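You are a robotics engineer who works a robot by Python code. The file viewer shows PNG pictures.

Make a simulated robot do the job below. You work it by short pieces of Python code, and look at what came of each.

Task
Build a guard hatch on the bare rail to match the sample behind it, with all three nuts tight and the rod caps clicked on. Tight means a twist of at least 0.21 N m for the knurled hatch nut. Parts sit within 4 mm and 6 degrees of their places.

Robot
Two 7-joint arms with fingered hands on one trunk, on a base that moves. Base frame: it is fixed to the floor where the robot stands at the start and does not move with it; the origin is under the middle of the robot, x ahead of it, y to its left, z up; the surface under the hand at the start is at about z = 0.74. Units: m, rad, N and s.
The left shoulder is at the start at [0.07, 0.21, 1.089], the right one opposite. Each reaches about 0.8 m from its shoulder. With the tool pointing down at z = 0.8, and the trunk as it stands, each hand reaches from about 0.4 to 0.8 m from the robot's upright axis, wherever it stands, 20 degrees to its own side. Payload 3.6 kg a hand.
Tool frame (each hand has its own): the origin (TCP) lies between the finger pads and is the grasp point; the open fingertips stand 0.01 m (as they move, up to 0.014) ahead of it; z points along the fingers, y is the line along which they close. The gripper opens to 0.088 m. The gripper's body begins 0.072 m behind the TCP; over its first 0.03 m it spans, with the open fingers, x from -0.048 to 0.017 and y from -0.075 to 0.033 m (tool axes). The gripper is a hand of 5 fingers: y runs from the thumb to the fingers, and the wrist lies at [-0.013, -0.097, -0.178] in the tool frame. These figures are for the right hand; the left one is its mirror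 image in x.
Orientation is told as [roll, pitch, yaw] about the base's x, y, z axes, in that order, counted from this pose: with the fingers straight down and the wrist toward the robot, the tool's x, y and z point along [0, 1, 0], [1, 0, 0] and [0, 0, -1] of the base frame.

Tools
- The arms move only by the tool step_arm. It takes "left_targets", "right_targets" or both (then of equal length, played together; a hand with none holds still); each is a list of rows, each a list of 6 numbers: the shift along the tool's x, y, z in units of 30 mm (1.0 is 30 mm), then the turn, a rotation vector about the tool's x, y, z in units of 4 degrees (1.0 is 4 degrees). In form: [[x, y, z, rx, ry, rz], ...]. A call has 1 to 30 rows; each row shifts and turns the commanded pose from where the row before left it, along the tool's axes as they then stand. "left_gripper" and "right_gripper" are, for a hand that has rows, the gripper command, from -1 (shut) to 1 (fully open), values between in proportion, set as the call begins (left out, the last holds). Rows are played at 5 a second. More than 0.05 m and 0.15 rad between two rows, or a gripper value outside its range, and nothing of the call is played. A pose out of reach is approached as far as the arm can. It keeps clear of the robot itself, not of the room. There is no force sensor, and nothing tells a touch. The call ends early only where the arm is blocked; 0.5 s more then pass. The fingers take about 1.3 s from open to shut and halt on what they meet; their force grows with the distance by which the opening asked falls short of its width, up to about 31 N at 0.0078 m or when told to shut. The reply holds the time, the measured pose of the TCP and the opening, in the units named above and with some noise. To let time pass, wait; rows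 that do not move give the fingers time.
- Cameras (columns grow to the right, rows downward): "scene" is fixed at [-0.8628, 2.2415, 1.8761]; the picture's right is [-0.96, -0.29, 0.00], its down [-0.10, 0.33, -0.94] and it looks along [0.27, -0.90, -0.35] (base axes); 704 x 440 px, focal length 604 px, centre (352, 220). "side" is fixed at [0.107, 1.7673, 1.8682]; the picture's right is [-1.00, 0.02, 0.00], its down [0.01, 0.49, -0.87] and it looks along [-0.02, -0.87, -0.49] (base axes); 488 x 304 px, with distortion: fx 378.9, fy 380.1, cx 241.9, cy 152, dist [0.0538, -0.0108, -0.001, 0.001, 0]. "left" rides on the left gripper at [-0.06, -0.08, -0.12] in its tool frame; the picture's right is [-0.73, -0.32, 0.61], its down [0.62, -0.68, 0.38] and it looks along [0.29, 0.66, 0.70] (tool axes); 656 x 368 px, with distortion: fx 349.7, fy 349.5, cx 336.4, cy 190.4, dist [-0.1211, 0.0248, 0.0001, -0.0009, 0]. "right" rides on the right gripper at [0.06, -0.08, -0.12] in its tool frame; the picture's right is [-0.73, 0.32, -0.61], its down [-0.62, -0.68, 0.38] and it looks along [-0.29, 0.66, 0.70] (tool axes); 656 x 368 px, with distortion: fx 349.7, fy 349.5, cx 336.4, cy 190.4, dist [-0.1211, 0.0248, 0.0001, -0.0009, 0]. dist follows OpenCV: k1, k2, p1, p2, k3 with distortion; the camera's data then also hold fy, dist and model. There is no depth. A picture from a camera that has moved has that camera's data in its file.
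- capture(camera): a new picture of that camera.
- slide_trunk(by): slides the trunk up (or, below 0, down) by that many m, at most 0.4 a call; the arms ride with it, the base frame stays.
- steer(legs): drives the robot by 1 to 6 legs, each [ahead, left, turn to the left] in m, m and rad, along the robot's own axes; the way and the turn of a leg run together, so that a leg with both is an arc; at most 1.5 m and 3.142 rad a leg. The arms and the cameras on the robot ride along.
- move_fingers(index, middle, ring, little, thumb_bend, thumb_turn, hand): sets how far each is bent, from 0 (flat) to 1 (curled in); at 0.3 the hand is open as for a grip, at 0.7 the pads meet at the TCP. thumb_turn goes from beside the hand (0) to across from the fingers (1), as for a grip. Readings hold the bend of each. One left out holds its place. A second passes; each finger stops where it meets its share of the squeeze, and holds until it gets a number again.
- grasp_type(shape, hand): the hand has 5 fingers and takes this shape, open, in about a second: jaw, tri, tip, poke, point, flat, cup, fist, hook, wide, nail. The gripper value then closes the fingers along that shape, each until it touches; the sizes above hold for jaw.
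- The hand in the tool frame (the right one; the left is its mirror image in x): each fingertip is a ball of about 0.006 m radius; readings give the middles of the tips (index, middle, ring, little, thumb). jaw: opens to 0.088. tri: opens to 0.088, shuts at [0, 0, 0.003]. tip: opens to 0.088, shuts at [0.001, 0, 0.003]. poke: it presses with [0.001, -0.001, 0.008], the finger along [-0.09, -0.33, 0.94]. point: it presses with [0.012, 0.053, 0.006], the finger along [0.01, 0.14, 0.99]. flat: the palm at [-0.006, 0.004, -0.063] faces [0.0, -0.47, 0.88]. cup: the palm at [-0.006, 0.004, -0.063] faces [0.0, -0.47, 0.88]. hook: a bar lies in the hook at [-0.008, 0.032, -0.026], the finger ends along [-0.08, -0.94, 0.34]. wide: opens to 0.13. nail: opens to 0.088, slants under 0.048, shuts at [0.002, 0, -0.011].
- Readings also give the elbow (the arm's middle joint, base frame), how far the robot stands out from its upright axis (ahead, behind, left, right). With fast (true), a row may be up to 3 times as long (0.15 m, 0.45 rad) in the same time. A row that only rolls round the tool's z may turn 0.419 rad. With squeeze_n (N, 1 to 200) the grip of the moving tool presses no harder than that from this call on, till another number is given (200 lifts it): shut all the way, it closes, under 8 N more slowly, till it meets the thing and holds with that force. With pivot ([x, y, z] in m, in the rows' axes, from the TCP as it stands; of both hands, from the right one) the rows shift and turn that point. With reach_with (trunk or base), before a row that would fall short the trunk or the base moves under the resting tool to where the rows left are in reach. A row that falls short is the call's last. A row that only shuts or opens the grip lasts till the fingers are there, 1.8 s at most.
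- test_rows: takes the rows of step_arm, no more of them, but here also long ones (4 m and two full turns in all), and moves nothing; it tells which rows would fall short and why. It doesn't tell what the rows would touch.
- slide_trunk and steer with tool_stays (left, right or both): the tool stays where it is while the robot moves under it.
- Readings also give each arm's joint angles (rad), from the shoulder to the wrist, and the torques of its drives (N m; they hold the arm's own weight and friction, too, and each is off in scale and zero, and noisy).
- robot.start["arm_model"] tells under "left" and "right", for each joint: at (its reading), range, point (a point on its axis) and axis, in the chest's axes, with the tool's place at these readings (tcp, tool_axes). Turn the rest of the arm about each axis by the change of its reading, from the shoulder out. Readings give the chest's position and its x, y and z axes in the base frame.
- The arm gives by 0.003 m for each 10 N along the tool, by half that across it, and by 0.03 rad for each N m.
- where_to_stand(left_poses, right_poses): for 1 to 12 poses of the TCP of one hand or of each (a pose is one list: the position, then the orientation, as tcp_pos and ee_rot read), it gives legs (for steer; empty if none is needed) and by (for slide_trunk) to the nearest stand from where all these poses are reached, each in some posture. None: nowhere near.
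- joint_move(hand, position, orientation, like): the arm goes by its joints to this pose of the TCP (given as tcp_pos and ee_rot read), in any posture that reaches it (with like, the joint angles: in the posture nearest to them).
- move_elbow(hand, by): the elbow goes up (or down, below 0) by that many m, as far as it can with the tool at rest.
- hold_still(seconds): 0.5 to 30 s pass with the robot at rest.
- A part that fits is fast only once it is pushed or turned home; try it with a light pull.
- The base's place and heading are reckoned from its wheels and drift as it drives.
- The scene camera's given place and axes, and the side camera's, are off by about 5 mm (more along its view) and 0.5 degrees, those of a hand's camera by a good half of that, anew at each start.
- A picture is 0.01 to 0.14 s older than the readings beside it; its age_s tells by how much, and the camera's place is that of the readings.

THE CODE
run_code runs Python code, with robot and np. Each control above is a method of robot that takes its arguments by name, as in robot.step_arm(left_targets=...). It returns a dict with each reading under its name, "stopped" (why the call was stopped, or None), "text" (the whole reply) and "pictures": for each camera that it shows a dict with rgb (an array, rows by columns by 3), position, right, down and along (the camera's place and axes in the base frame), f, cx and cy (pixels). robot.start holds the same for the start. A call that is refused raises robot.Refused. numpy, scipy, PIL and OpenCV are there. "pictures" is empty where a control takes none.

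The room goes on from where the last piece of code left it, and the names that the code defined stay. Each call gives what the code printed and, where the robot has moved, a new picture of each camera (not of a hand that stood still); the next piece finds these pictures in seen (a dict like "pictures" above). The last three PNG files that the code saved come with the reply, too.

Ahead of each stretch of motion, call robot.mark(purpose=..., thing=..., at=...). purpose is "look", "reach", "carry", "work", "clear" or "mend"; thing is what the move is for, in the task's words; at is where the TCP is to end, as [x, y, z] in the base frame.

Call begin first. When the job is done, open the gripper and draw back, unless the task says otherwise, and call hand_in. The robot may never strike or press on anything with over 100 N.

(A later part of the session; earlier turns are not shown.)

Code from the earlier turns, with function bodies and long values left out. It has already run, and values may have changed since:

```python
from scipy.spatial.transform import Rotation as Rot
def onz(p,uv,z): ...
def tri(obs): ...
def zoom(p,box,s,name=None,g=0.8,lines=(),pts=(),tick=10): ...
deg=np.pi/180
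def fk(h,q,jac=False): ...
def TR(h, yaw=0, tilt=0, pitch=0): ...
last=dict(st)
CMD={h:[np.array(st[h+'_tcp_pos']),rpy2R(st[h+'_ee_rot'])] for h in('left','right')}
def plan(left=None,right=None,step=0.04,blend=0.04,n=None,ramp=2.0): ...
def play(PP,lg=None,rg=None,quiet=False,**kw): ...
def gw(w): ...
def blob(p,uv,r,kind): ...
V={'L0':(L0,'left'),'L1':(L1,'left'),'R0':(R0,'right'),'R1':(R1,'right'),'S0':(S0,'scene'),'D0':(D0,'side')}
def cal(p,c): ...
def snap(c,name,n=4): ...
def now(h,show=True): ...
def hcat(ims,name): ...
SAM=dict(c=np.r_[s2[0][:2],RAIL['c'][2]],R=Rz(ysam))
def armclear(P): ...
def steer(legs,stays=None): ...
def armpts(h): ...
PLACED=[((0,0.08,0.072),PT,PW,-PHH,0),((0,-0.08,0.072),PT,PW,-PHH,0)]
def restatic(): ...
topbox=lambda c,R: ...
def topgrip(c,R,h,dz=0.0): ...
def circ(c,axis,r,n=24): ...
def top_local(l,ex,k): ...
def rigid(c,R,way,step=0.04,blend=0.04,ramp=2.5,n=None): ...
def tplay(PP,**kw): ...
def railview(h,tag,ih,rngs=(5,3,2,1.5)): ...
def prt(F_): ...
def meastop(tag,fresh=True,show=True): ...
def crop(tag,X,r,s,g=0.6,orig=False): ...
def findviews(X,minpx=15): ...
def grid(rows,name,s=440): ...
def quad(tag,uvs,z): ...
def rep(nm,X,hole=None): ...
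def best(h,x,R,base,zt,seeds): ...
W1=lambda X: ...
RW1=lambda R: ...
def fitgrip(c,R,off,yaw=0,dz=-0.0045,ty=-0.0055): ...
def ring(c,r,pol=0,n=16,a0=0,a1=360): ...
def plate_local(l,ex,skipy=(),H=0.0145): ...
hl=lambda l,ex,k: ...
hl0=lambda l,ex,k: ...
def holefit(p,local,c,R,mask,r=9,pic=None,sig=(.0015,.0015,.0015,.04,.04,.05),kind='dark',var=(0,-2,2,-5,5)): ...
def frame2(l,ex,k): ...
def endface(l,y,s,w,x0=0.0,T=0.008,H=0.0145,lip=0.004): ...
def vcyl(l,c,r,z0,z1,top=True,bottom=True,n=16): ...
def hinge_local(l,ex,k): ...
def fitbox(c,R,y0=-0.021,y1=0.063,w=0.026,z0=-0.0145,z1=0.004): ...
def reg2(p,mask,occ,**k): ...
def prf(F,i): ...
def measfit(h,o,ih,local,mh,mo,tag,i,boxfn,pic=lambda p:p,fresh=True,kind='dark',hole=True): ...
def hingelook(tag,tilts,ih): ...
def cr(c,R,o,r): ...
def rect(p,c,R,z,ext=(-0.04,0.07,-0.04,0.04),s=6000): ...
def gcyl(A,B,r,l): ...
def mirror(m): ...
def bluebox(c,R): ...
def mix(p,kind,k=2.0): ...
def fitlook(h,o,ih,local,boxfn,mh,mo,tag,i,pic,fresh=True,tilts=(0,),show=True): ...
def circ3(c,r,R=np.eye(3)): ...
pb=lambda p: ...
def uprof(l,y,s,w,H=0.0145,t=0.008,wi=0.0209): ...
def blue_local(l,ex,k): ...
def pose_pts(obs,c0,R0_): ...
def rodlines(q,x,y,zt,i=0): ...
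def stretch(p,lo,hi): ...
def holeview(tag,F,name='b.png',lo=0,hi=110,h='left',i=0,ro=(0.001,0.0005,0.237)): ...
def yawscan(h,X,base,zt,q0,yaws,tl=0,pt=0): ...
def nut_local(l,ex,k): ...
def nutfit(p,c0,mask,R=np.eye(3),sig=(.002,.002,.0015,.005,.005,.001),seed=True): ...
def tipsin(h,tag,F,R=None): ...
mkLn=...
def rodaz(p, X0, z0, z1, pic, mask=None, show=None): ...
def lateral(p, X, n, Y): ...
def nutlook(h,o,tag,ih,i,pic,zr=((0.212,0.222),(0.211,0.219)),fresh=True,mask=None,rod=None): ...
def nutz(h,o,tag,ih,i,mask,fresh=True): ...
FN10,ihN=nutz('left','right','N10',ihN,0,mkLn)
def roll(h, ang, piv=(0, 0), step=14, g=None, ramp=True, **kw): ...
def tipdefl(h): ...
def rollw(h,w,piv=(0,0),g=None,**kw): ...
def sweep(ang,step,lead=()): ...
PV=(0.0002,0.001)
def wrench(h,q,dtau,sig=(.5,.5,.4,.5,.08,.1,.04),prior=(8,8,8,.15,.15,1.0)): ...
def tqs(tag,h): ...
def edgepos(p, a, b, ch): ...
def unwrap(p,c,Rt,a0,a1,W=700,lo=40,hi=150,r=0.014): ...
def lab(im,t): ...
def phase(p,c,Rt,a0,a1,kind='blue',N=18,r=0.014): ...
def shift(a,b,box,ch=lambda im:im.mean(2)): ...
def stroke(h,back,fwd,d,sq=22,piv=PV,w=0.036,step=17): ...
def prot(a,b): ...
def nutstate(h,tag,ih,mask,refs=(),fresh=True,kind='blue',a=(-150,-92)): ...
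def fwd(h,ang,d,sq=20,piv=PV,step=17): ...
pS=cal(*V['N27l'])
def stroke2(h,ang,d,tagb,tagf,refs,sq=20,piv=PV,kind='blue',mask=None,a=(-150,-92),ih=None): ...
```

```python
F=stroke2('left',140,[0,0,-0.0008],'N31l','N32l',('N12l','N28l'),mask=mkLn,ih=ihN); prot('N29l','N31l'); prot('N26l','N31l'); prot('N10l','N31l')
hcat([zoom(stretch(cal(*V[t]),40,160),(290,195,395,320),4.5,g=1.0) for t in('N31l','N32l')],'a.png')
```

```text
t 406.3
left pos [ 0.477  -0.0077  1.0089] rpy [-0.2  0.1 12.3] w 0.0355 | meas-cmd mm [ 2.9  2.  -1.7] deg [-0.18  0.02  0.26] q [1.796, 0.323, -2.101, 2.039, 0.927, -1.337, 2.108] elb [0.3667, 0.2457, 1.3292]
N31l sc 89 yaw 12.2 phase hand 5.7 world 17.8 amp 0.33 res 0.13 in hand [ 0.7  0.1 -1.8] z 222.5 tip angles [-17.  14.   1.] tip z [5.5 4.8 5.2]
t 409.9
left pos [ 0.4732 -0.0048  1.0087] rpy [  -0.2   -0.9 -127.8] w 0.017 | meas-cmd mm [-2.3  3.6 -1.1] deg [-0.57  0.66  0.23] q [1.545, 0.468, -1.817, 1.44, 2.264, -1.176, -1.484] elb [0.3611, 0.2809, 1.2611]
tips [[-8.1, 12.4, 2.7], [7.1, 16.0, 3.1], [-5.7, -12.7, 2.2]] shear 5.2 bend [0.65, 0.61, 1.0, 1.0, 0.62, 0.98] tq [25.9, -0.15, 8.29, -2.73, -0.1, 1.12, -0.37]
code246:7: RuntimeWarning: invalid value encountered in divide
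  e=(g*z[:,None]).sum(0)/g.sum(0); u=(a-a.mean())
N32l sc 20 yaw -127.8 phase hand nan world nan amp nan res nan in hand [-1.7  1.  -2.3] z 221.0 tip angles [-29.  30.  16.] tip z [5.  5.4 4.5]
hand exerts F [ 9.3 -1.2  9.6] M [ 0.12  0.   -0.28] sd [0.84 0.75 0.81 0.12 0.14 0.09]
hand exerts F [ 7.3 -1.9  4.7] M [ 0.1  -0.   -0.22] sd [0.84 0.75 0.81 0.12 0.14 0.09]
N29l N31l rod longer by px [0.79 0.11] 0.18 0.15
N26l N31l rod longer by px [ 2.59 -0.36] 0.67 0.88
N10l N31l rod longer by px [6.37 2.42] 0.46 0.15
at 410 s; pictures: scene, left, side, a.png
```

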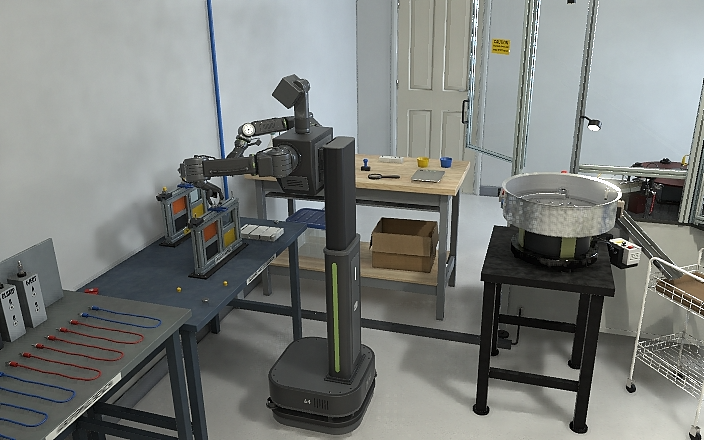

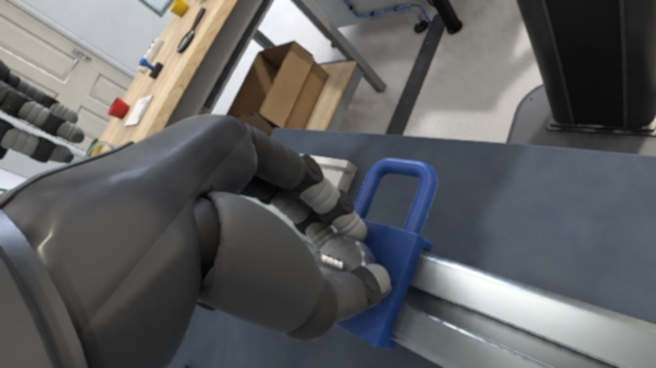

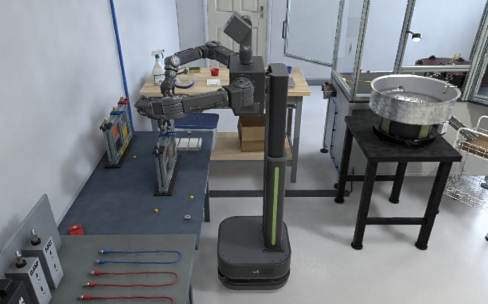

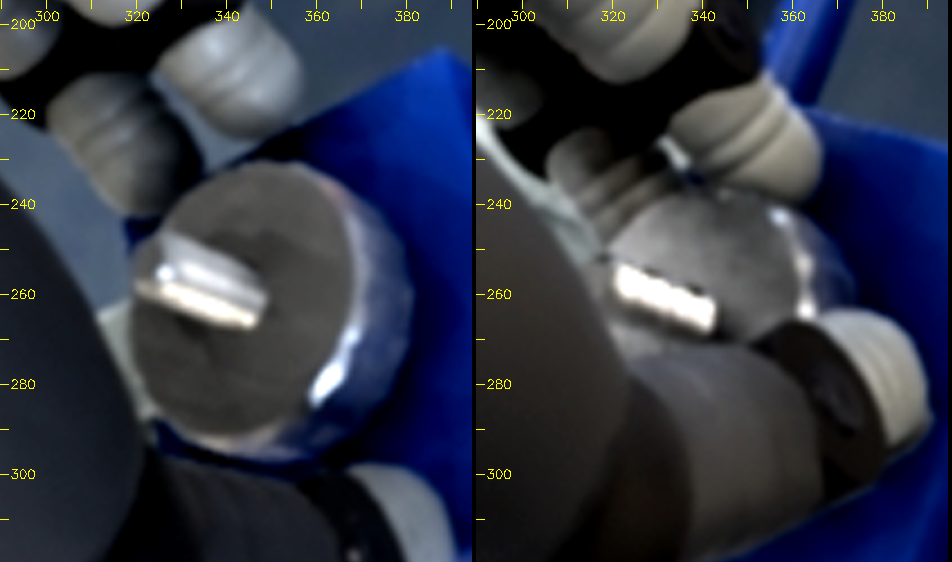

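```python
TREF=np.mean([tqs(t,'left') for t in('N15l','N18l','N20l','N23l','N25l','N28l','N30l')],0); print(TREF,np.std([tqs(t,'left') for t in('N15l','N18l','N20l','N23l','N25l','N28l','N30l')],0))
wrench('left',last['left_joint angles'],tqs('N32l','left')-TREF)
rollw('left',sweep(-45,20,(0.3,0.7)),PV,g=gw(0.036))
F=nutstate('left','N33l',ihN,mkLn)
play({'left':[tuple(CMD['left'])]},lg=-1,squeeze_n=200,quiet=True); tipdefl('left'); print(last['left_width'])
F=nutstate('left','N34l',ihN,mkLn)
rollw('left',sweep(22,8),PV); tipdefl('left')
F=nutstate('left','N35l',ihN,mkLn)
for u in (0.5,): wrench('left',last['left_joint angles'],tqs('N35l','left')-(u*TREF+(1-u)*tqs('N34l','left')))
hcat([zoom(stretch(cal(*V[t]),40,160),(290,195,395,320),4.5,g=1.0) for t in('N33l','N34l','N35l')],'a.png')
```

```text
[21.5557  0.5686  5.9829  0.1014  0.3157 -0.2557  0.0371] [0.78   1.0178 0.7186 0.6915 0.2899 0.3573 0.0643]
hand exerts F [ 8.4 -2.9  3.8] M [ 0.07  0.04 -0.26] sd [0.84 0.75 0.81 0.12 0.14 0.09]
t 412.0
left pos [ 0.4763 -0.0067  1.0087] rpy [ -0.2   0.  -82.8] w 0.0369 | meas-cmd mm [ 1.5  1.6 -1.1] deg [-0.02  0.17  0.21] q [1.751, 0.604, -2.087, 1.805, 1.979, -0.538, -0.545] elb [0.3394, 0.3244, 1.3106]
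N33l sc 76 yaw -82.8 phase hand 16.0 world 13.2 amp 0.26 res 0.07 in hand [-0.5 -0.1 -3.3] z 223.0 tip angles [-13.  17.  -1.] tip z [6.7 6.3 5.7]
tips [[-8.3, 14.8, 3.7], [7.5, 16.6, 2.8], [-0.9, -16.1, 2.7]] shear 0.5 bend [0.62, 0.61, 0.99, 1.0, 0.6, 1.0] tq [17.78, -0.19, 6.36, 0.98, 0.45, 0.01, 0.1]
0.017
N34l sc 52 yaw -82.8 phase hand 14.9 world 12.1 amp 0.24 res 0.10 in hand [ 0.4  0.  -1.9] z 222.9 tip angles [-31.  23.   5.] tip z [5.6 4.7 4.6]
t 415.0
left pos [ 0.4772 -0.0048  1.0085] rpy [  -0.2   -0.3 -104.9] w 0.0157 | meas-cmd mm [ 2.1  3.5 -1.3] deg [-0.29  0.25  0.09] q [1.606, 0.572, -1.902, 1.632, 2.182, -0.855, -1.091] elb [0.345, 0.3132, 1.2777]
tips [[-9.4, 13.9, 3.0], [12.2, 13.0, 2.9], [-4.6, -14.3, 2.2]] shear 6.0 bend [0.63, 0.63, 1.0, 1.0, 0.61, 0.98] tq [17.07, -1.51, 5.74, 2.88, 0.87, -0.7, 0.08]
N35l sc 44 yaw -104.9 phase hand 1.4 world 16.5 amp 0.71 res 0.67 in hand [ 0.9  1.  -1.9] z 220.7 tip angles [-39.  43.  20.] tip z [4.9 4.8 4.1]
hand exerts F [-4.6 -2.2 -2.2] M [ 0.02 -0.01 -0.15] sd [0.83 0.82 0.88 0.13 0.14 0.09]
at 415 s; pictures: scene, left, side, a.png
```

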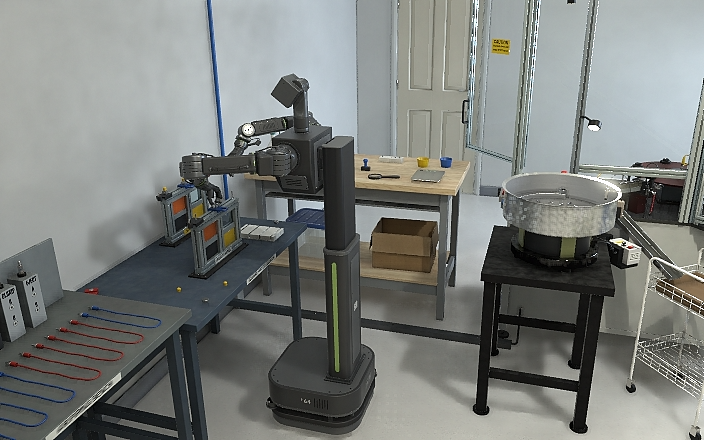

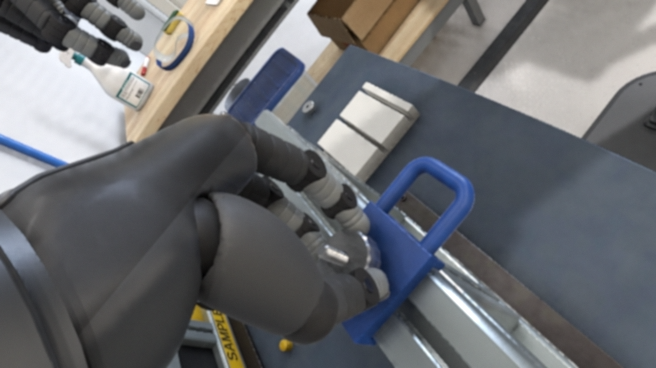

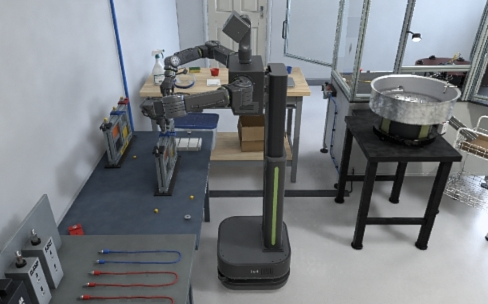

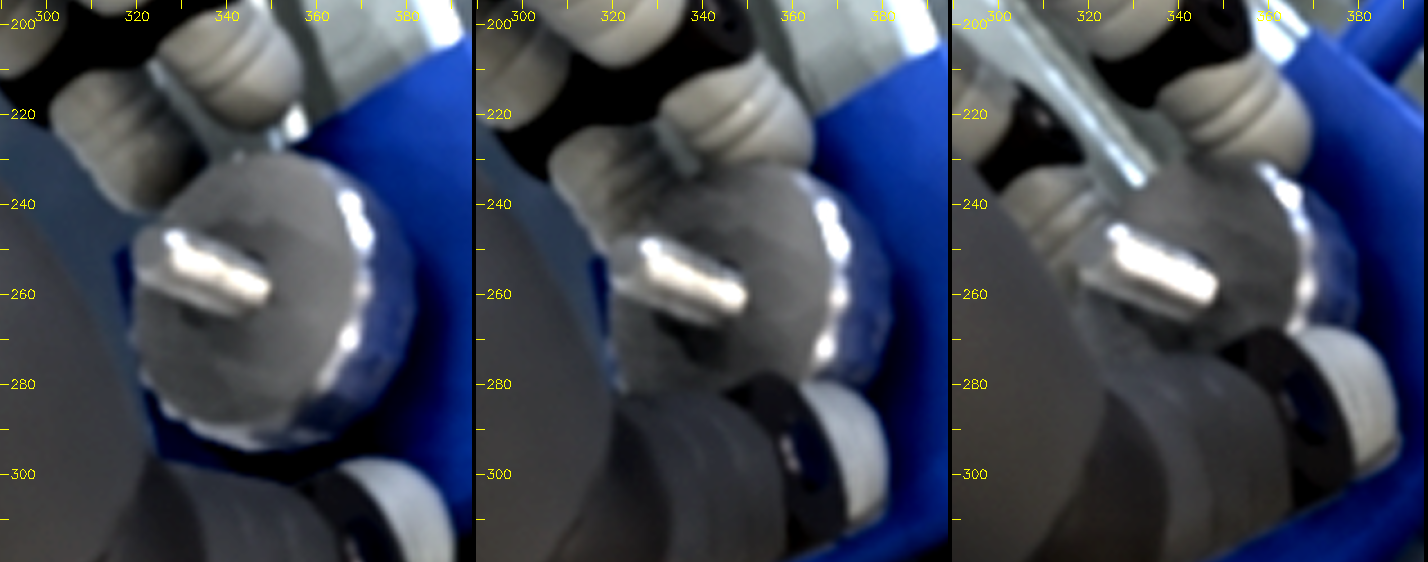

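```python
rollw('left',sweep(23,8),PV); tipdefl('left'); print(last['left_width'])
F=nutstate('left','N36l',ihN,mkLn)
wrench('left',last['left_joint angles'],tqs('N36l','left')-TREF)
wrench('left',last['left_joint angles'],tqs('N36l','left')-TREF,prior=(20,20,20,.1,.1,2))
snap('right','N36r',n=10)
hcat([zoom(stretch(cal(*V[t]),40,160),(290,195,395,320),4.5,g=1.0) for t in('N32l','N36l')],'a.png')
```

```text
t 416.4
left pos [ 0.4696 -0.0038  1.0075] rpy [   0.    -0.6 -128.5] w 0.015 | meas-cmd mm [-5.9  4.6 -2.3] deg [-0.49  0.39 -0.51] q [1.545, 0.463, -1.824, 1.443, 2.262, -1.176, -1.492] elb [0.3598, 0.2808, 1.2628]
tips [[-5.3, 9.8, 1.7], [13.4, 13.3, 2.7], [-9.7, 0.8, -3.2]] shear 13.8 bend [0.69, 0.63, 1.0, 1.0, 0.67, 0.97] tq [31.03, 4.38, 9.95, -8.57, -1.6, 2.7, -0.57]
0.015
N36l sc 21 yaw -128.4 phase hand 14.2 world 5.8 amp 0.07 res 0.37 in hand [ 0.5  0.6 -2.1] z 222.3 tip angles [-32.  45.  91.] tip z [ 3.8  4.8 -1.1]
hand exerts F [21.9  1.   7.5] M [-0.1   0.1  -0.03] sd [0.84 0.75 0.81 0.12 0.14 0.09]
hand exerts F [21.8  0.9  7.7] M [-0.06  0.06 -0.03] sd [0.66 0.66 0.8  0.09 0.1  0.07]
at 416 s; pictures: scene, left, side, a.png
```

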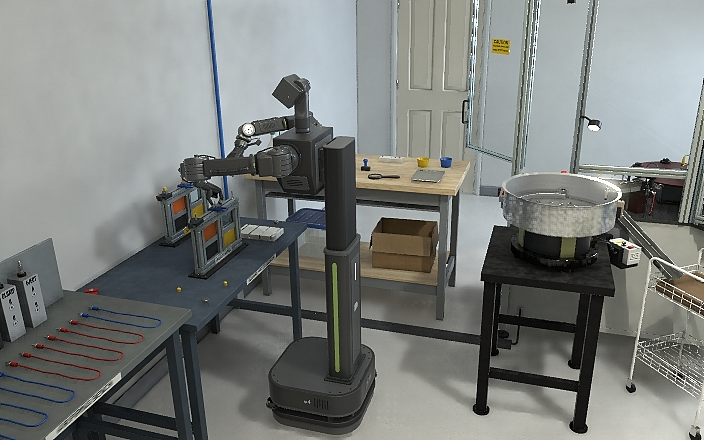

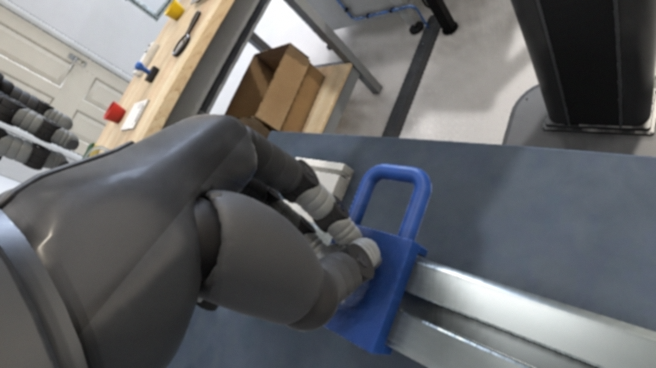

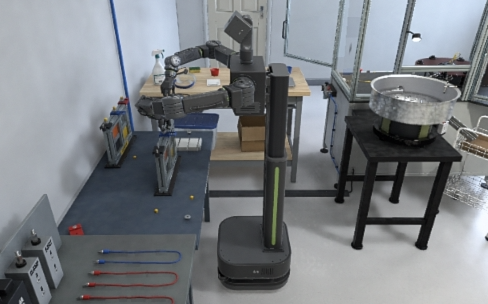

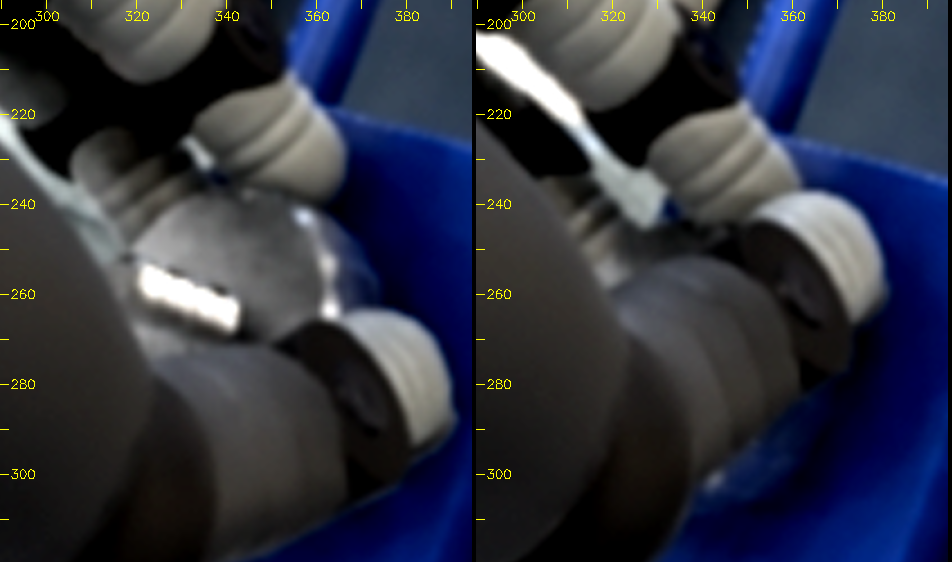

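```python
robot.mark(purpose='mend',thing='knurled nut',at=[0.475,-0.008,1.009])
rollw('left',sweep(-55,20,(0.3,0.3,0.6)),PV,g=gw(0.036)); tipdefl('left')
F=nutstate('left','N37l',ihN,mkLn)
hcat([zoom(stretch(cal(*V[t]),40,160),(290,195,395,320),4.5,g=1.0) for t in('N33l','N37l')],'a.png')
```

```text
t 418.6
left pos [ 0.4768 -0.0069  1.0085] rpy [ -0.2  -0.2 -72.9] w 0.0386 | meas-cmd mm [ 2.2  1.5 -1.3] deg [-0.29  0.15  0.06] q [1.88, 0.559, -2.25, 1.88, 1.824, -0.368, -0.188] elb [0.3379, 0.3136, 1.3401]
tips [[-7.1, 24.8, 2.7], [7.2, 22.8, 3.2], [-0.2, -25.4, 1.9]] shear 0.2 bend [0.54, 0.54, 0.95, 0.96, 0.53, 1.0] tq [19.47, 0.3, 5.68, -0.46, 0.0, 0.28, 0.06]
N37l sc 80 yaw -73.0 phase hand 5.1 world 12.1 amp 0.20 res 0.11 in hand [-0.6 -0.5 -3.4] z 223.3 tip angles [-15.  18.  -1.] tip z [6.1 6.6 5.3]
at 419 s; pictures: scene, left, side, a.png
```

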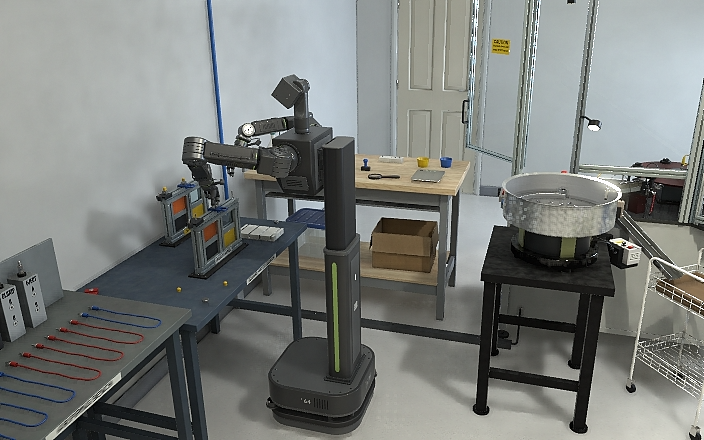

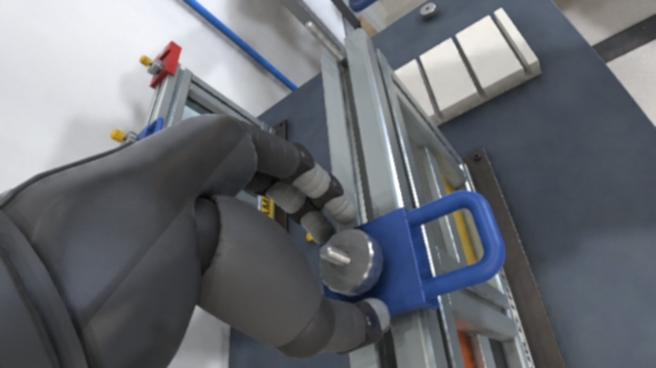

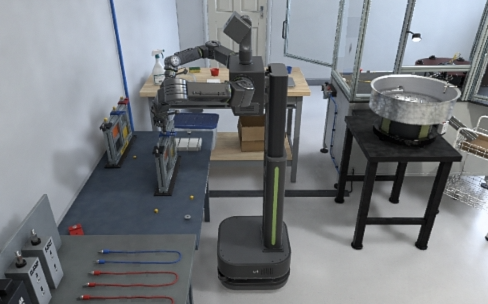

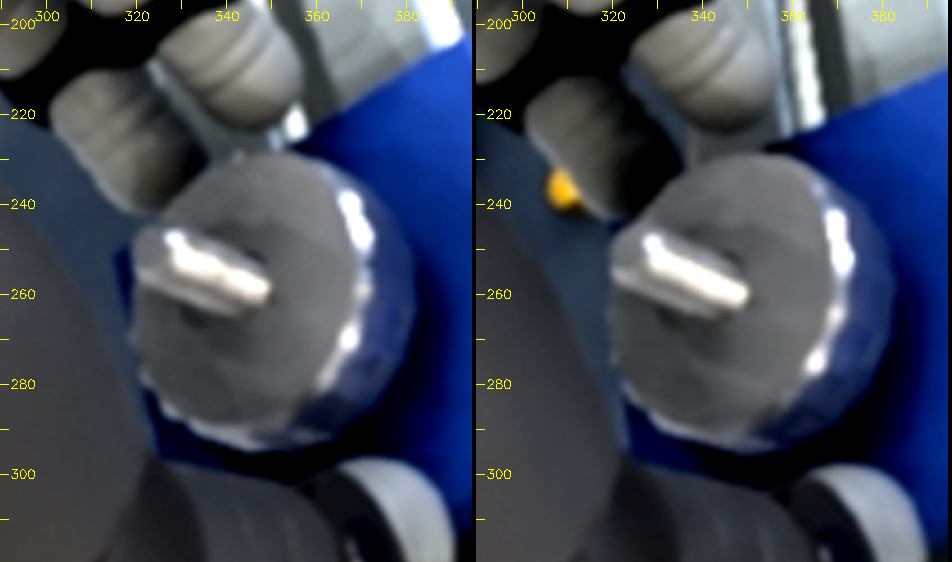

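```python
robot.mark(purpose='work',thing='knurled nut',at=[0.475,-0.008,1.009])
x0,R0c=CMD['left']
play({'left':[(x0+[0,0,0.0007],R0c),(x0+[0,0,0.001],R0c)]},lg=gw(0.016),squeeze_n=13,quiet=True); tipdefl('left'); print(last['left_width'])
T0=np.array(last['left_joint torques'])
rollw('left',sweep(30,9),PV); tipdefl('left'); print(last['left_width'])
F=nutstate('left','N38l',ihN,mkLn)
wrench('left',last['left_joint angles'],tqs('N38l','left')-(0.55*TREF+0.45*T0))
hcat([zoom(stretch(cal(*V[t]),40,160),(290,195,395,320),4.5,g=1.0) for t in('N37l','N38l')],'a.png')
```

```text
tips [[-6.9, 16.5, 3.8], [7.6, 17.0, 2.8], [0.6, -16.9, 2.1]] shear -0.2 bend [0.59, 0.6, 0.99, 1.0, 0.6, 1.0] tq [19.49, 0.33, 5.99, -1.09, 0.08, 0.26, 0.01]
0.0217
t 421.7
left pos [ 0.4745 -0.0066  1.0096] rpy [  -0.2   -0.3 -102.8] w 0.0206 | meas-cmd mm [-0.6  1.7 -1.2] deg [-0.24  0.23  0.21] q [1.604, 0.585, -1.887, 1.655, 2.147, -0.845, -1.023] elb [0.349, 0.3148, 1.272]
tips [[-6.8, 14.9, 3.0], [8.0, 16.3, 2.9], [-3.1, -16.4, 2.4]] shear 3.7 bend [0.62, 0.61, 1.0, 1.0, 0.61, 0.99] tq [21.03, -0.54, 6.96, 0.29, 0.24, 0.47, -0.04]
0.0206
N38l sc 45 yaw -102.7 phase hand 18.3 world 15.7 amp 0.80 res 1.18 in hand [ 1.5 -0.  -1.5] z 222.8 tip angles [-29.  22.  16.] tip z [4.5 4.4 3.9]
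hand exerts F [ 0.8 -2.8  0.2] M [ 0.06 -0.07 -0.03] sd [0.83 0.83 0.88 0.13 0.14 0.09]
at 422 s; pictures: scene, left, side, a.png
```

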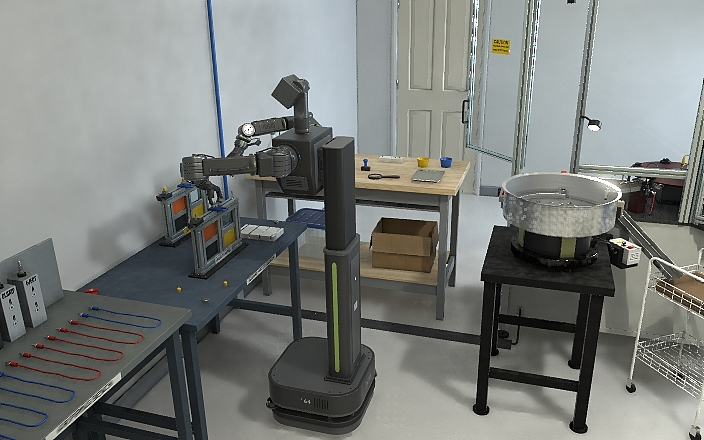

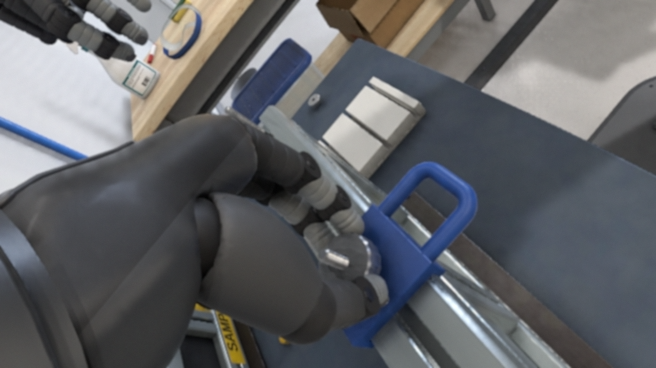

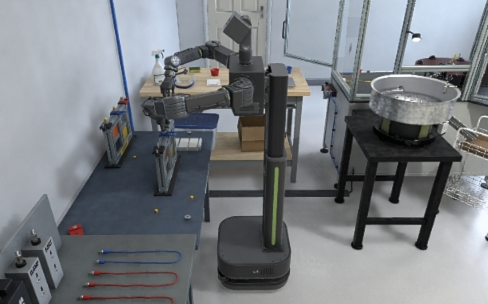

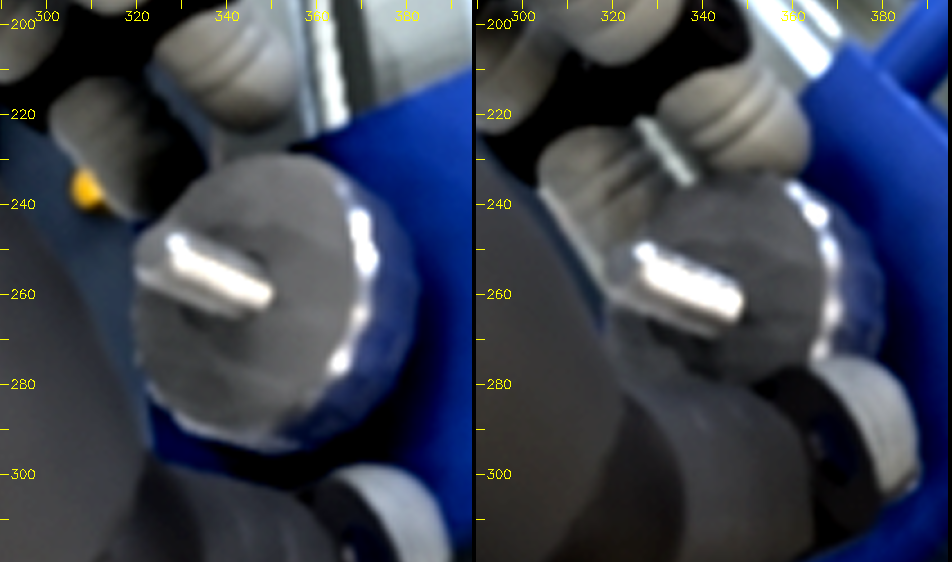

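```python
F=nutstate('left','N38l',ihN,mkLn,fresh=False,a=(-138,-90))
rollw('left',sweep(25,9),PV); tipdefl('left'); print(last['left_width'])
F=nutstate('left','N39l',ihN,mkLn,a=(-136,-90))
wrench('left',last['left_joint angles'],tqs('N39l','left')-TREF)
xc,Rc_,J,P=fk('left',np.array(last['left_joint angles']),True); print(np.round(J.T,3))
for t in('N12l','N15l','N18l','N19l','N20l','N23l','N25l','N28l','N30l','N32l','N36l','N39l'):
    print(t,np.round(tqs(t,'left')-TREF,2),end=' '); wrench('left',last['left_joint angles'],tqs(t,'left')-TREF)
hcat([zoom(stretch(cal(*V[t]),40,160),(290,195,395,320),4.5,g=1.0) for t in('N38l','N39l')],'a.png')
```

```text
N38l sc 45 yaw -102.7 phase hand 14.3 world 11.7 amp 0.25 res 0.15 in hand [ 1.5 -0.  -1.5] z 222.8 tip angles [-29.  22.  16.] tip z [4.5 4.4 3.9]
t 423.1
left pos [ 0.4737 -0.0048  1.0085] rpy [  -0.1   -0.5 -127.3] w 0.0201 | meas-cmd mm [-1.8  3.6 -2.3] deg [-0.29  0.37  0.69] q [1.553, 0.466, -1.826, 1.443, 2.265, -1.171, -1.477] elb [0.3598, 0.2835, 1.2617]
tips [[-7.0, 14.1, 2.6], [7.3, 17.0, 3.4], [-6.0, -13.5, 2.2]] shear 6.2 bend [0.63, 0.6, 1.0, 1.0, 0.61, 0.98] tq [24.24, -0.8, 7.58, -1.72, -0.15, 1.2, -0.46]
0.0201
N39l sc 26 yaw -127.4 phase hand 12.4 world 4.9 amp 0.86 res 0.77 in hand [ 2.6  0.9 -2.3] z 222.5 tip angles [-36.  16.  31.] tip z [4.9 5.7 4.5]
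hand exerts F [ 7.4 -4.5  0.5] M [ 0.06 -0.   -0.33] sd [0.84 0.75 0.81 0.12 0.14 0.09]
[[ 0.264  0.     0.398  0.    -1.     0.   ]
 [ 0.174  0.402 -0.003  0.016  0.     1.   ]
 [ 0.121 -0.23   0.334 -0.893 -0.449  0.014]
 [-0.334 -0.14   0.012 -0.129  0.225 -0.966]
 [-0.124 -0.114  0.094 -0.541  0.8    0.259]
 [ 0.143 -0.141 -0.001 -0.556 -0.571  0.603]
 [-0.03   0.01   0.008  0.37   0.48   0.795]]
N12l [-2.77 -0.72 -1.6   0.12 -0.19  0.14 -0.03] hand exerts F [-0.8 -1.6 -5.8] M [-0.04  0.03  0.02] sd [0.84 0.75 0.81 0.12 0.14 0.09]
N15l [-0.46  1.02 -0.29 -0.15  0.06 -0.55  0.1 ] hand exerts F [-1.5  2.6  0.8] M [-0.06  0.04  0.04] sd [0.84 0.75 0.81 0.12 0.14 0.09]
N18l [-0.26  1.75 -1.25 -0.98 -0.58 -0.19 -0.05] hand exerts F [ 1.3  3.1 -1.6] M [-0.08  0.02  0.  ] sd [0.84 0.75 0.81 0.12 0.14 0.09]
N19l [ 1.39 -1.1   1.44  1.19  0.65  0.11  0.11] hand exerts F [-1.4 -2.   3.6] M [ 0.07 -0.05  0.07] sd [0.84 0.75 0.81 0.12 0.14 0.09]
N20l [-0.19  0.01 -0.55  0.75  0.   -0.25  0.03] hand exerts F [-1.3  0.6 -0.3] M [ 0.03 -0.04 -0.01] sd [0.84 0.75 0.81 0.12 0.14 0.09]
N23l [ 0.17 -0.22  0.21 -0.14  0.    0.11 -0.03] hand exerts F [ 0.4 -0.5  0.1] M [ 0.01  0.   -0.02] sd [0.84 0.75 0.81 0.12 0.14 0.09]
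N25l [-0.42 -1.54  0.28  1.16  0.48  0.02  0.07] hand exerts F [-2.1 -2.4  0. ] M [ 0.06 -0.02  0.02] sd [0.84 0.75 0.81 0.12 0.14 0.09]
N28l [-0.68 -0.2   0.47 -0.66 -0.09  0.24 -0.07] hand exerts F [ 1.1 -0.9 -0.9] M [-0.02  0.04 -0.03] sd [0.84 0.75 0.81 0.12 0.14 0.09]
N30l [ 1.81 -0.83  1.15  0.03  0.1   0.65 -0.07] hand exerts F [ 2.1 -2.4  1.9] M [ 0.07 -0.05 -0.  ] sd [0.84 0.75 0.81 0.12 0.14 0.09]
N32l [ 4.34 -0.72  2.31 -2.83 -0.42  1.38 -0.41] hand exerts F [ 8.4 -2.9  3.8] M [ 0.07  0.03 -0.25] sd [0.84 0.75 0.81 0.12 0.14 0.09]
N36l [ 9.47  3.81  3.97 -8.67 -1.92  2.96 -0.61] hand exerts F [21.9  1.1  7.7] M [-0.1   0.09 -0.03] sd [0.84 0.75 0.81 0.12 0.14 0.09]
N39l [ 2.68 -1.37  1.6  -1.82 -0.47  1.46 -0.5 ] hand exerts F [ 7.4 -4.5  0.5] M [ 0.06 -0.   -0.33] sd [0.84 0.75 0.81 0.12 0.14 0.09]
at 423 s; pictures: scene, left, side, a.png
```

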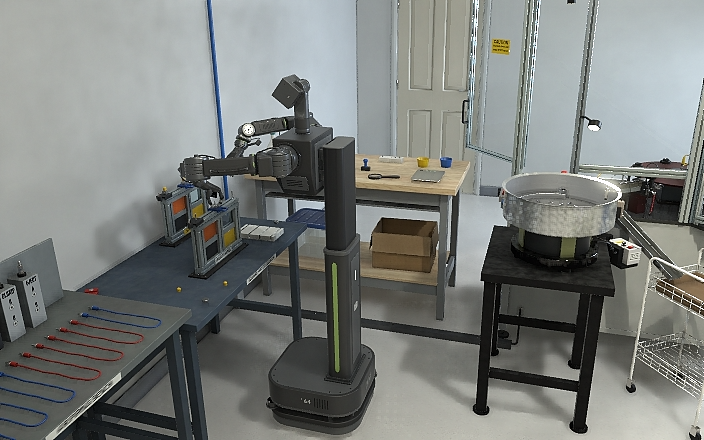

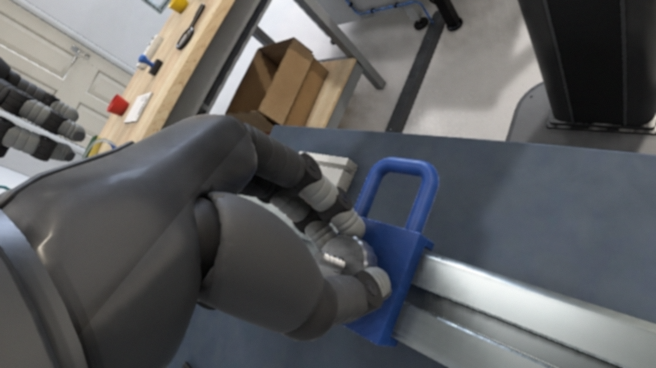

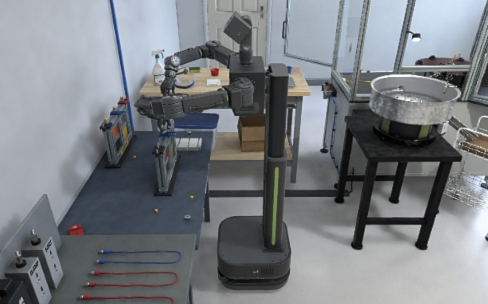

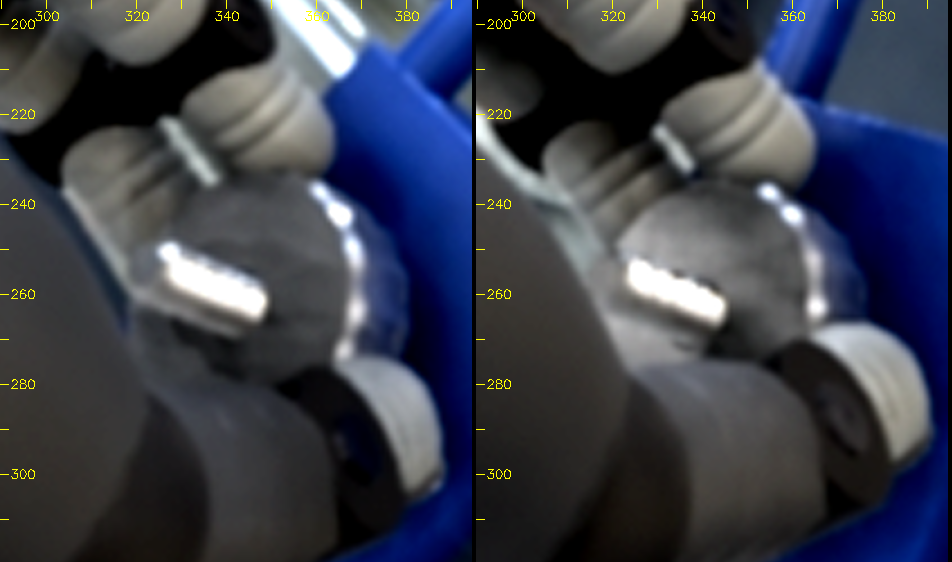

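```python
PLACED.append(((0.001,0.001,0.223),0.014,0.014,-0.014,0.0)); restatic()
p1=cal(*V['B1r']); p2=cal(*V['H14r']); p3=cal(*V['B5r'])
hcat([zoom(p1,(180,0,400,130),3.5),zoom(p2,(0,0,260,200),3)],'a.png')
def cblob(p,uv,r,kind):
    im=p['rgb'].astype(np.float32); f={'red':im[...,0]-(im[...,1]+im[...,2])/2}[kind]
    y,x=np.nonzero(f>40); m=(x-uv[0])**2+(y-uv[1])**2<r*r; return np.array([x[m].mean(),y[m].mean()])
print('red',tri([(p1,cblob(p1,(302,80),30,'red')),(p2,cblob(p2,(180,86),40,'red'))]))
C3=[]
for t,uv in (('B23l',(508,72)),('N4l',(574,93)),('N24l',(560,77)),('N27l',(382,143))):
    p=cal(*V[t]); u=blob(p,uv,13,'yellow'); C3.append((p,u)); print(t,u,onz(p,u,0.749))
print(tri(C3))
```

```text
red (array([0.804 , 0.4648, 0.7528]), [array([-0.1,  0.1]), array([-0. , -0.1])])
B23l [507.8  71.7] [ 0.7047 -0.1885  0.749 ]
N4l [574.26  92.59] [ 0.706  -0.1868  0.749 ]
N24l [559.64  77.11] [ 0.7049 -0.1882  0.749 ]
N27l [381.5  143.52] [ 0.7051 -0.1881  0.749 ]
(array([ 0.7047, -0.1877,  0.7496]), [array([-0.6,  0.1]), array([1.2, 0.1]), array([-0.4,  0. ]), array([-0.1,  0.1])])
at 423 s; pictures: a.png
```

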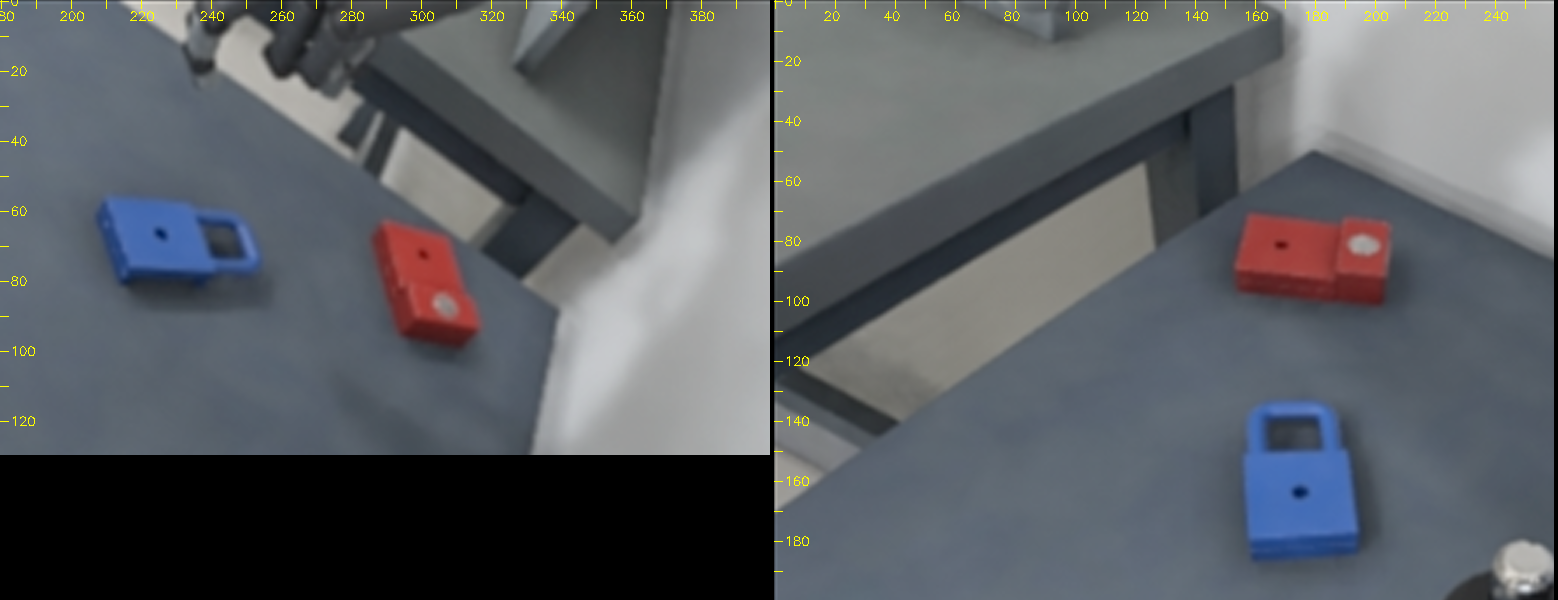

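```python
print('table corner',tri([(p1,(362,61)),(p2,(168,3))])); print('our corner',tri([(p1,(339,89)),(p2,(179,50))]))
Xh,e=tri([(p1,(300.5,72.3)),(p2,(168.3,81.3))]); Xd,e2=tri([(p1,(307,86.7)),(p2,(195.7,81.3))]); print('hole',Xh,e,'dot',Xd,e2,np.arctan2(*(Xd-Xh)[1::-1])/deg)
print(onz(p2,(168.3,81.3),0.7555),onz(p1,(300.5,72.3),0.7555))
qL=np.array(last['left_joint angles']); qR=np.array(last['right_joint angles'])
sL=[np.array([1.2,0.5,-2.1,1.2,0.3,-1.0,2.0])]; sR=[np.array([1.2,0.5,-2.1,1.2,0.3,-1.0,2.0]),qR]
for base in [(0.18,0.05,0),(0.2,0.1,0),(0.25,0.05,0),(0.25,0.1,0),(0.25,0.15,0)]:
    o=best('left',[0.797,0.48,0.751],TR('left',31),base,1.27,sL); s=str(base)+' L '+(str((round(o[0],2),int(o[1]),np.round(o[2],2))) if o else 'None')
    for y in (0,30,60):
        o=best('right',[0.705,-0.188,0.751],TR('right',y),base,1.27,sR); s+=f' R{y} '+(str((round(float(o[0]),2),int(o[1]))) if o else 'None')
    print(s)
print(SAM['c'],Rot.from_matrix(SAM['R']).as_euler('xyz')/deg)
hcat([zoom(cal(*V[t]),(u[0]-25,u[1]-25,u[0]+25,u[1]+25),8) for t,u in(('B3l',(345,22)),('B0l',(380,209)),('B1l',(391,105)))],'a.png')
```

```text
table corner (array([0.9063, 0.5606, 0.8235]), [array([ 0., -0.]), array([0., 0.])])
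our corner (array([0.91  , 0.5399, 0.7379]), [array([ 0.2, -0.2]), array([0.1, 0.3])])
hole [0.7972 0.4802 0.7575] [array([-0.1,  0.1]), array([-0. , -0.1])] dot [0.818  0.4432 0.7641] [array([-0.2,  0.1]), array([-0.1, -0.2])] -60.72388420885648
[0.7992 0.4816 0.7555] [0.798  0.4832 0.7555]
(0.18, 0.05, 0) L (np.float64(0.41), 4, array([ 0.95,  0.52, -1.69,  0.44,  1.02, -0.4 ,  1.03])) R0 (0.78, 6) R30 (0.94, 3) R60 (0.8, 6)
(0.2, 0.1, 0) L (np.float64(0.81), 6, array([ 0.94,  0.65, -1.66,  0.86,  0.59, -0.6 ,  1.48])) R0 (0.83, 6) R30 (0.88, 3) R60 (0.82, 3)
(0.25, 0.05, 0) L (np.float64(0.84), 6, array([ 0.9 ,  0.85, -1.67,  1.06,  0.49, -0.57,  1.59])) R0 (0.65, 6) R30 (0.95, 4) R60 (0.99, 6)
(0.25, 0.1, 0) L (np.float64(0.71), 6, array([ 0.89,  0.82, -1.66,  1.17,  0.41, -0.71,  1.68])) R0 (0.78, 6) R30 (1.02, 4) R60 (0.87, 5)
(0.25, 0.15, 0) L (np.float64(0.59), 6, array([ 0.89,  0.76, -1.66,  1.24,  0.37, -0.83,  1.74])) R0 (0.91, 6) R30 (0.81, 3) R60 (0.87, 6)
[ 0.8049 -0.2801  0.7885] [ 0.      0.     -0.2814]
at 423 s; pictures: a.png
```

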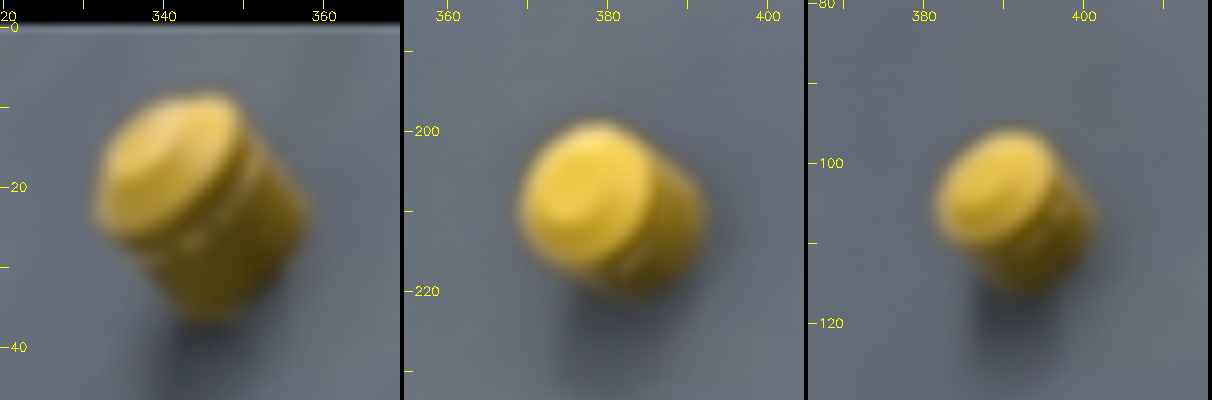

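```python
LEG=[0.205,0.13,0.0]; L2=np.array([LEG[0],LEG[1],0])
robot.mark(purpose='clear',thing='knurled nut',at=[0.475,-0.008,1.07])
x0,R0c=CMD['left']; xr,Rr=CMD['right']
xl=np.array([0.792,0.462,0.87])-L2; xc=np.array([0.69,-0.188,1.0])-L2
PP=plan(left=[(x0+[0,0,0.06],R0c),(np.array([0.50,0.15,1.085]),TR('left',-60)),(np.array([0.56,0.31,1.05]),TR('left',5)),(xl,TR('left',30))],right=[(np.array([0.475,-0.30,1.08]),TR('right',30)),(xc,TR('right',0))])
for h in PP: PP[h]=[(CMD[h][0]+[0,0,0.0004],CMD[h][1])]+PP[h]
print(len(PP['left'])); 
tplay({h:PP[h][:4] for h in PP},lg=gw(0.066),rg=gw(0.034),quiet=True) if 0 else None
robot.mark(purpose='reach',thing='red latch and yellow rod cap',at=[0.798,0.481,0.75])
tplay(PP,lg=gw(0.066),rg=gw(0.034))
print(armclear(armpts('left')),armclear(armpts('right')))
snap('left','C0l',n=6); snap('right','C0r',n=6)
```

```text
29
t 430.7 chest [0.0075, -0.0428, 1.273]
left pos [0.587  0.3323 0.8657] rpy [ 0.   0.2 30. ] w 0.0658 | meas-cmd mm [-0.   0.3 -4.3] deg [-0.11  0.2   0.02] q [1.443, 0.871, -2.155, 1.401, 0.724, -0.749, 1.691] elb [0.2855, 0.3871, 1.2294]
right pos [ 0.4875 -0.3172  1.0013] rpy [ 0.   0.1 -0.1] w 0.0323 | meas-cmd mm [2.5 0.8 1.3] deg [ 0.    0.06 -0.06] q [1.58, 1.255, -1.909, 2.152, 0.764, -0.969, 1.201] elb [0.1964, -0.5364, 1.2635]
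[np.float64(0.365), np.float64(0.148)] [np.float64(0.469), np.float64(0.24)]
at 431 s; pictures: scene, right, left, side
```

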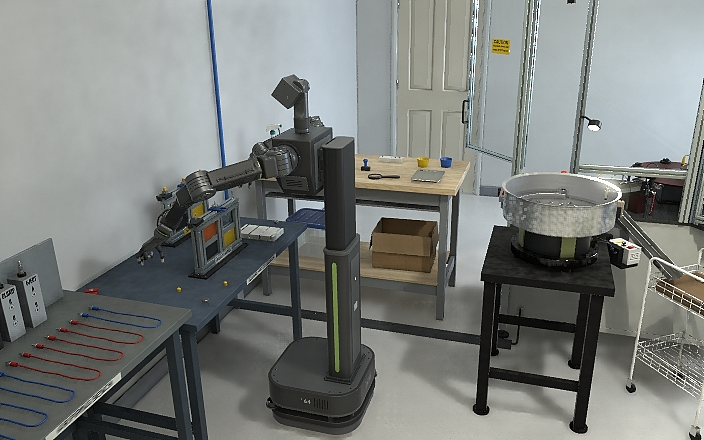

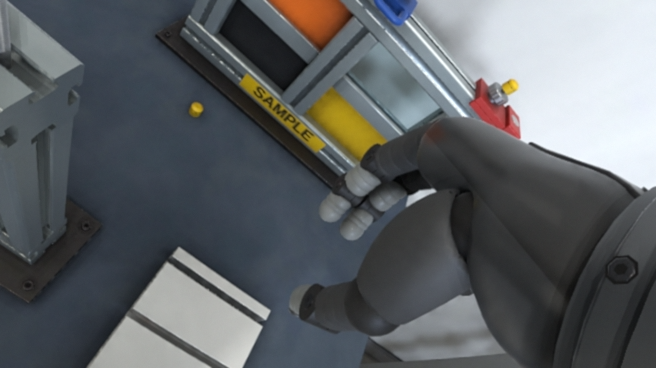

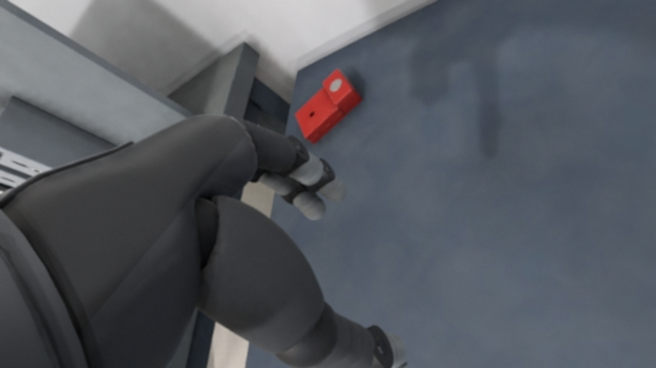

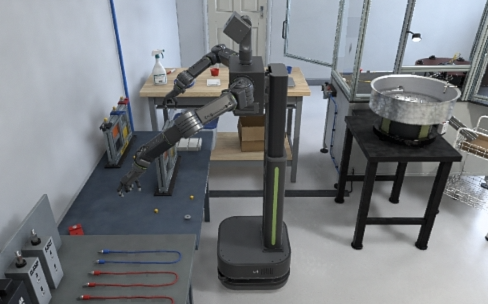

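```python
r=steer([LEG]); print(r.get('stopped'))
for h in CMD: CMD[h]=list(now(h,False))
pl=snap('left','C1l',n=8); p=snap('right','C1r',n=8)
hcat([zoom(pl,(330,180,500,340),4.5),zoom(p,(330,200,480,368),4)],'a.png')
```

```text
t 433.0 base [0.2181 0.0911 0.001 ] chest [0.2227, 0.0903, 1.2741]
left pos [0.8013 0.4633 0.866 ] rpy [ 0.   0.3 29.7] w 0.0658 | meas-cmd mm [ 2.5 -0.2 -4. ] deg [-0.14  0.25 -0.32] q [1.442, 0.871, -2.155, 1.401, 0.724, -0.749, 1.689] elb [0.4991, 0.5201, 1.2291]
right pos [ 0.7013 -0.1854  1.0012] rpy [ 0.   0.1 -0.1] w 0.0323 | meas-cmd mm [3.8 1.2 1.2] deg [ 0.    0.11 -0.17] q [1.58, 1.253, -1.909, 2.15, 0.766, -0.967, 1.199] elb [0.4123, -0.4031, 1.2644]
None
at 433 s; pictures: scene, right, left, side, a.png
```

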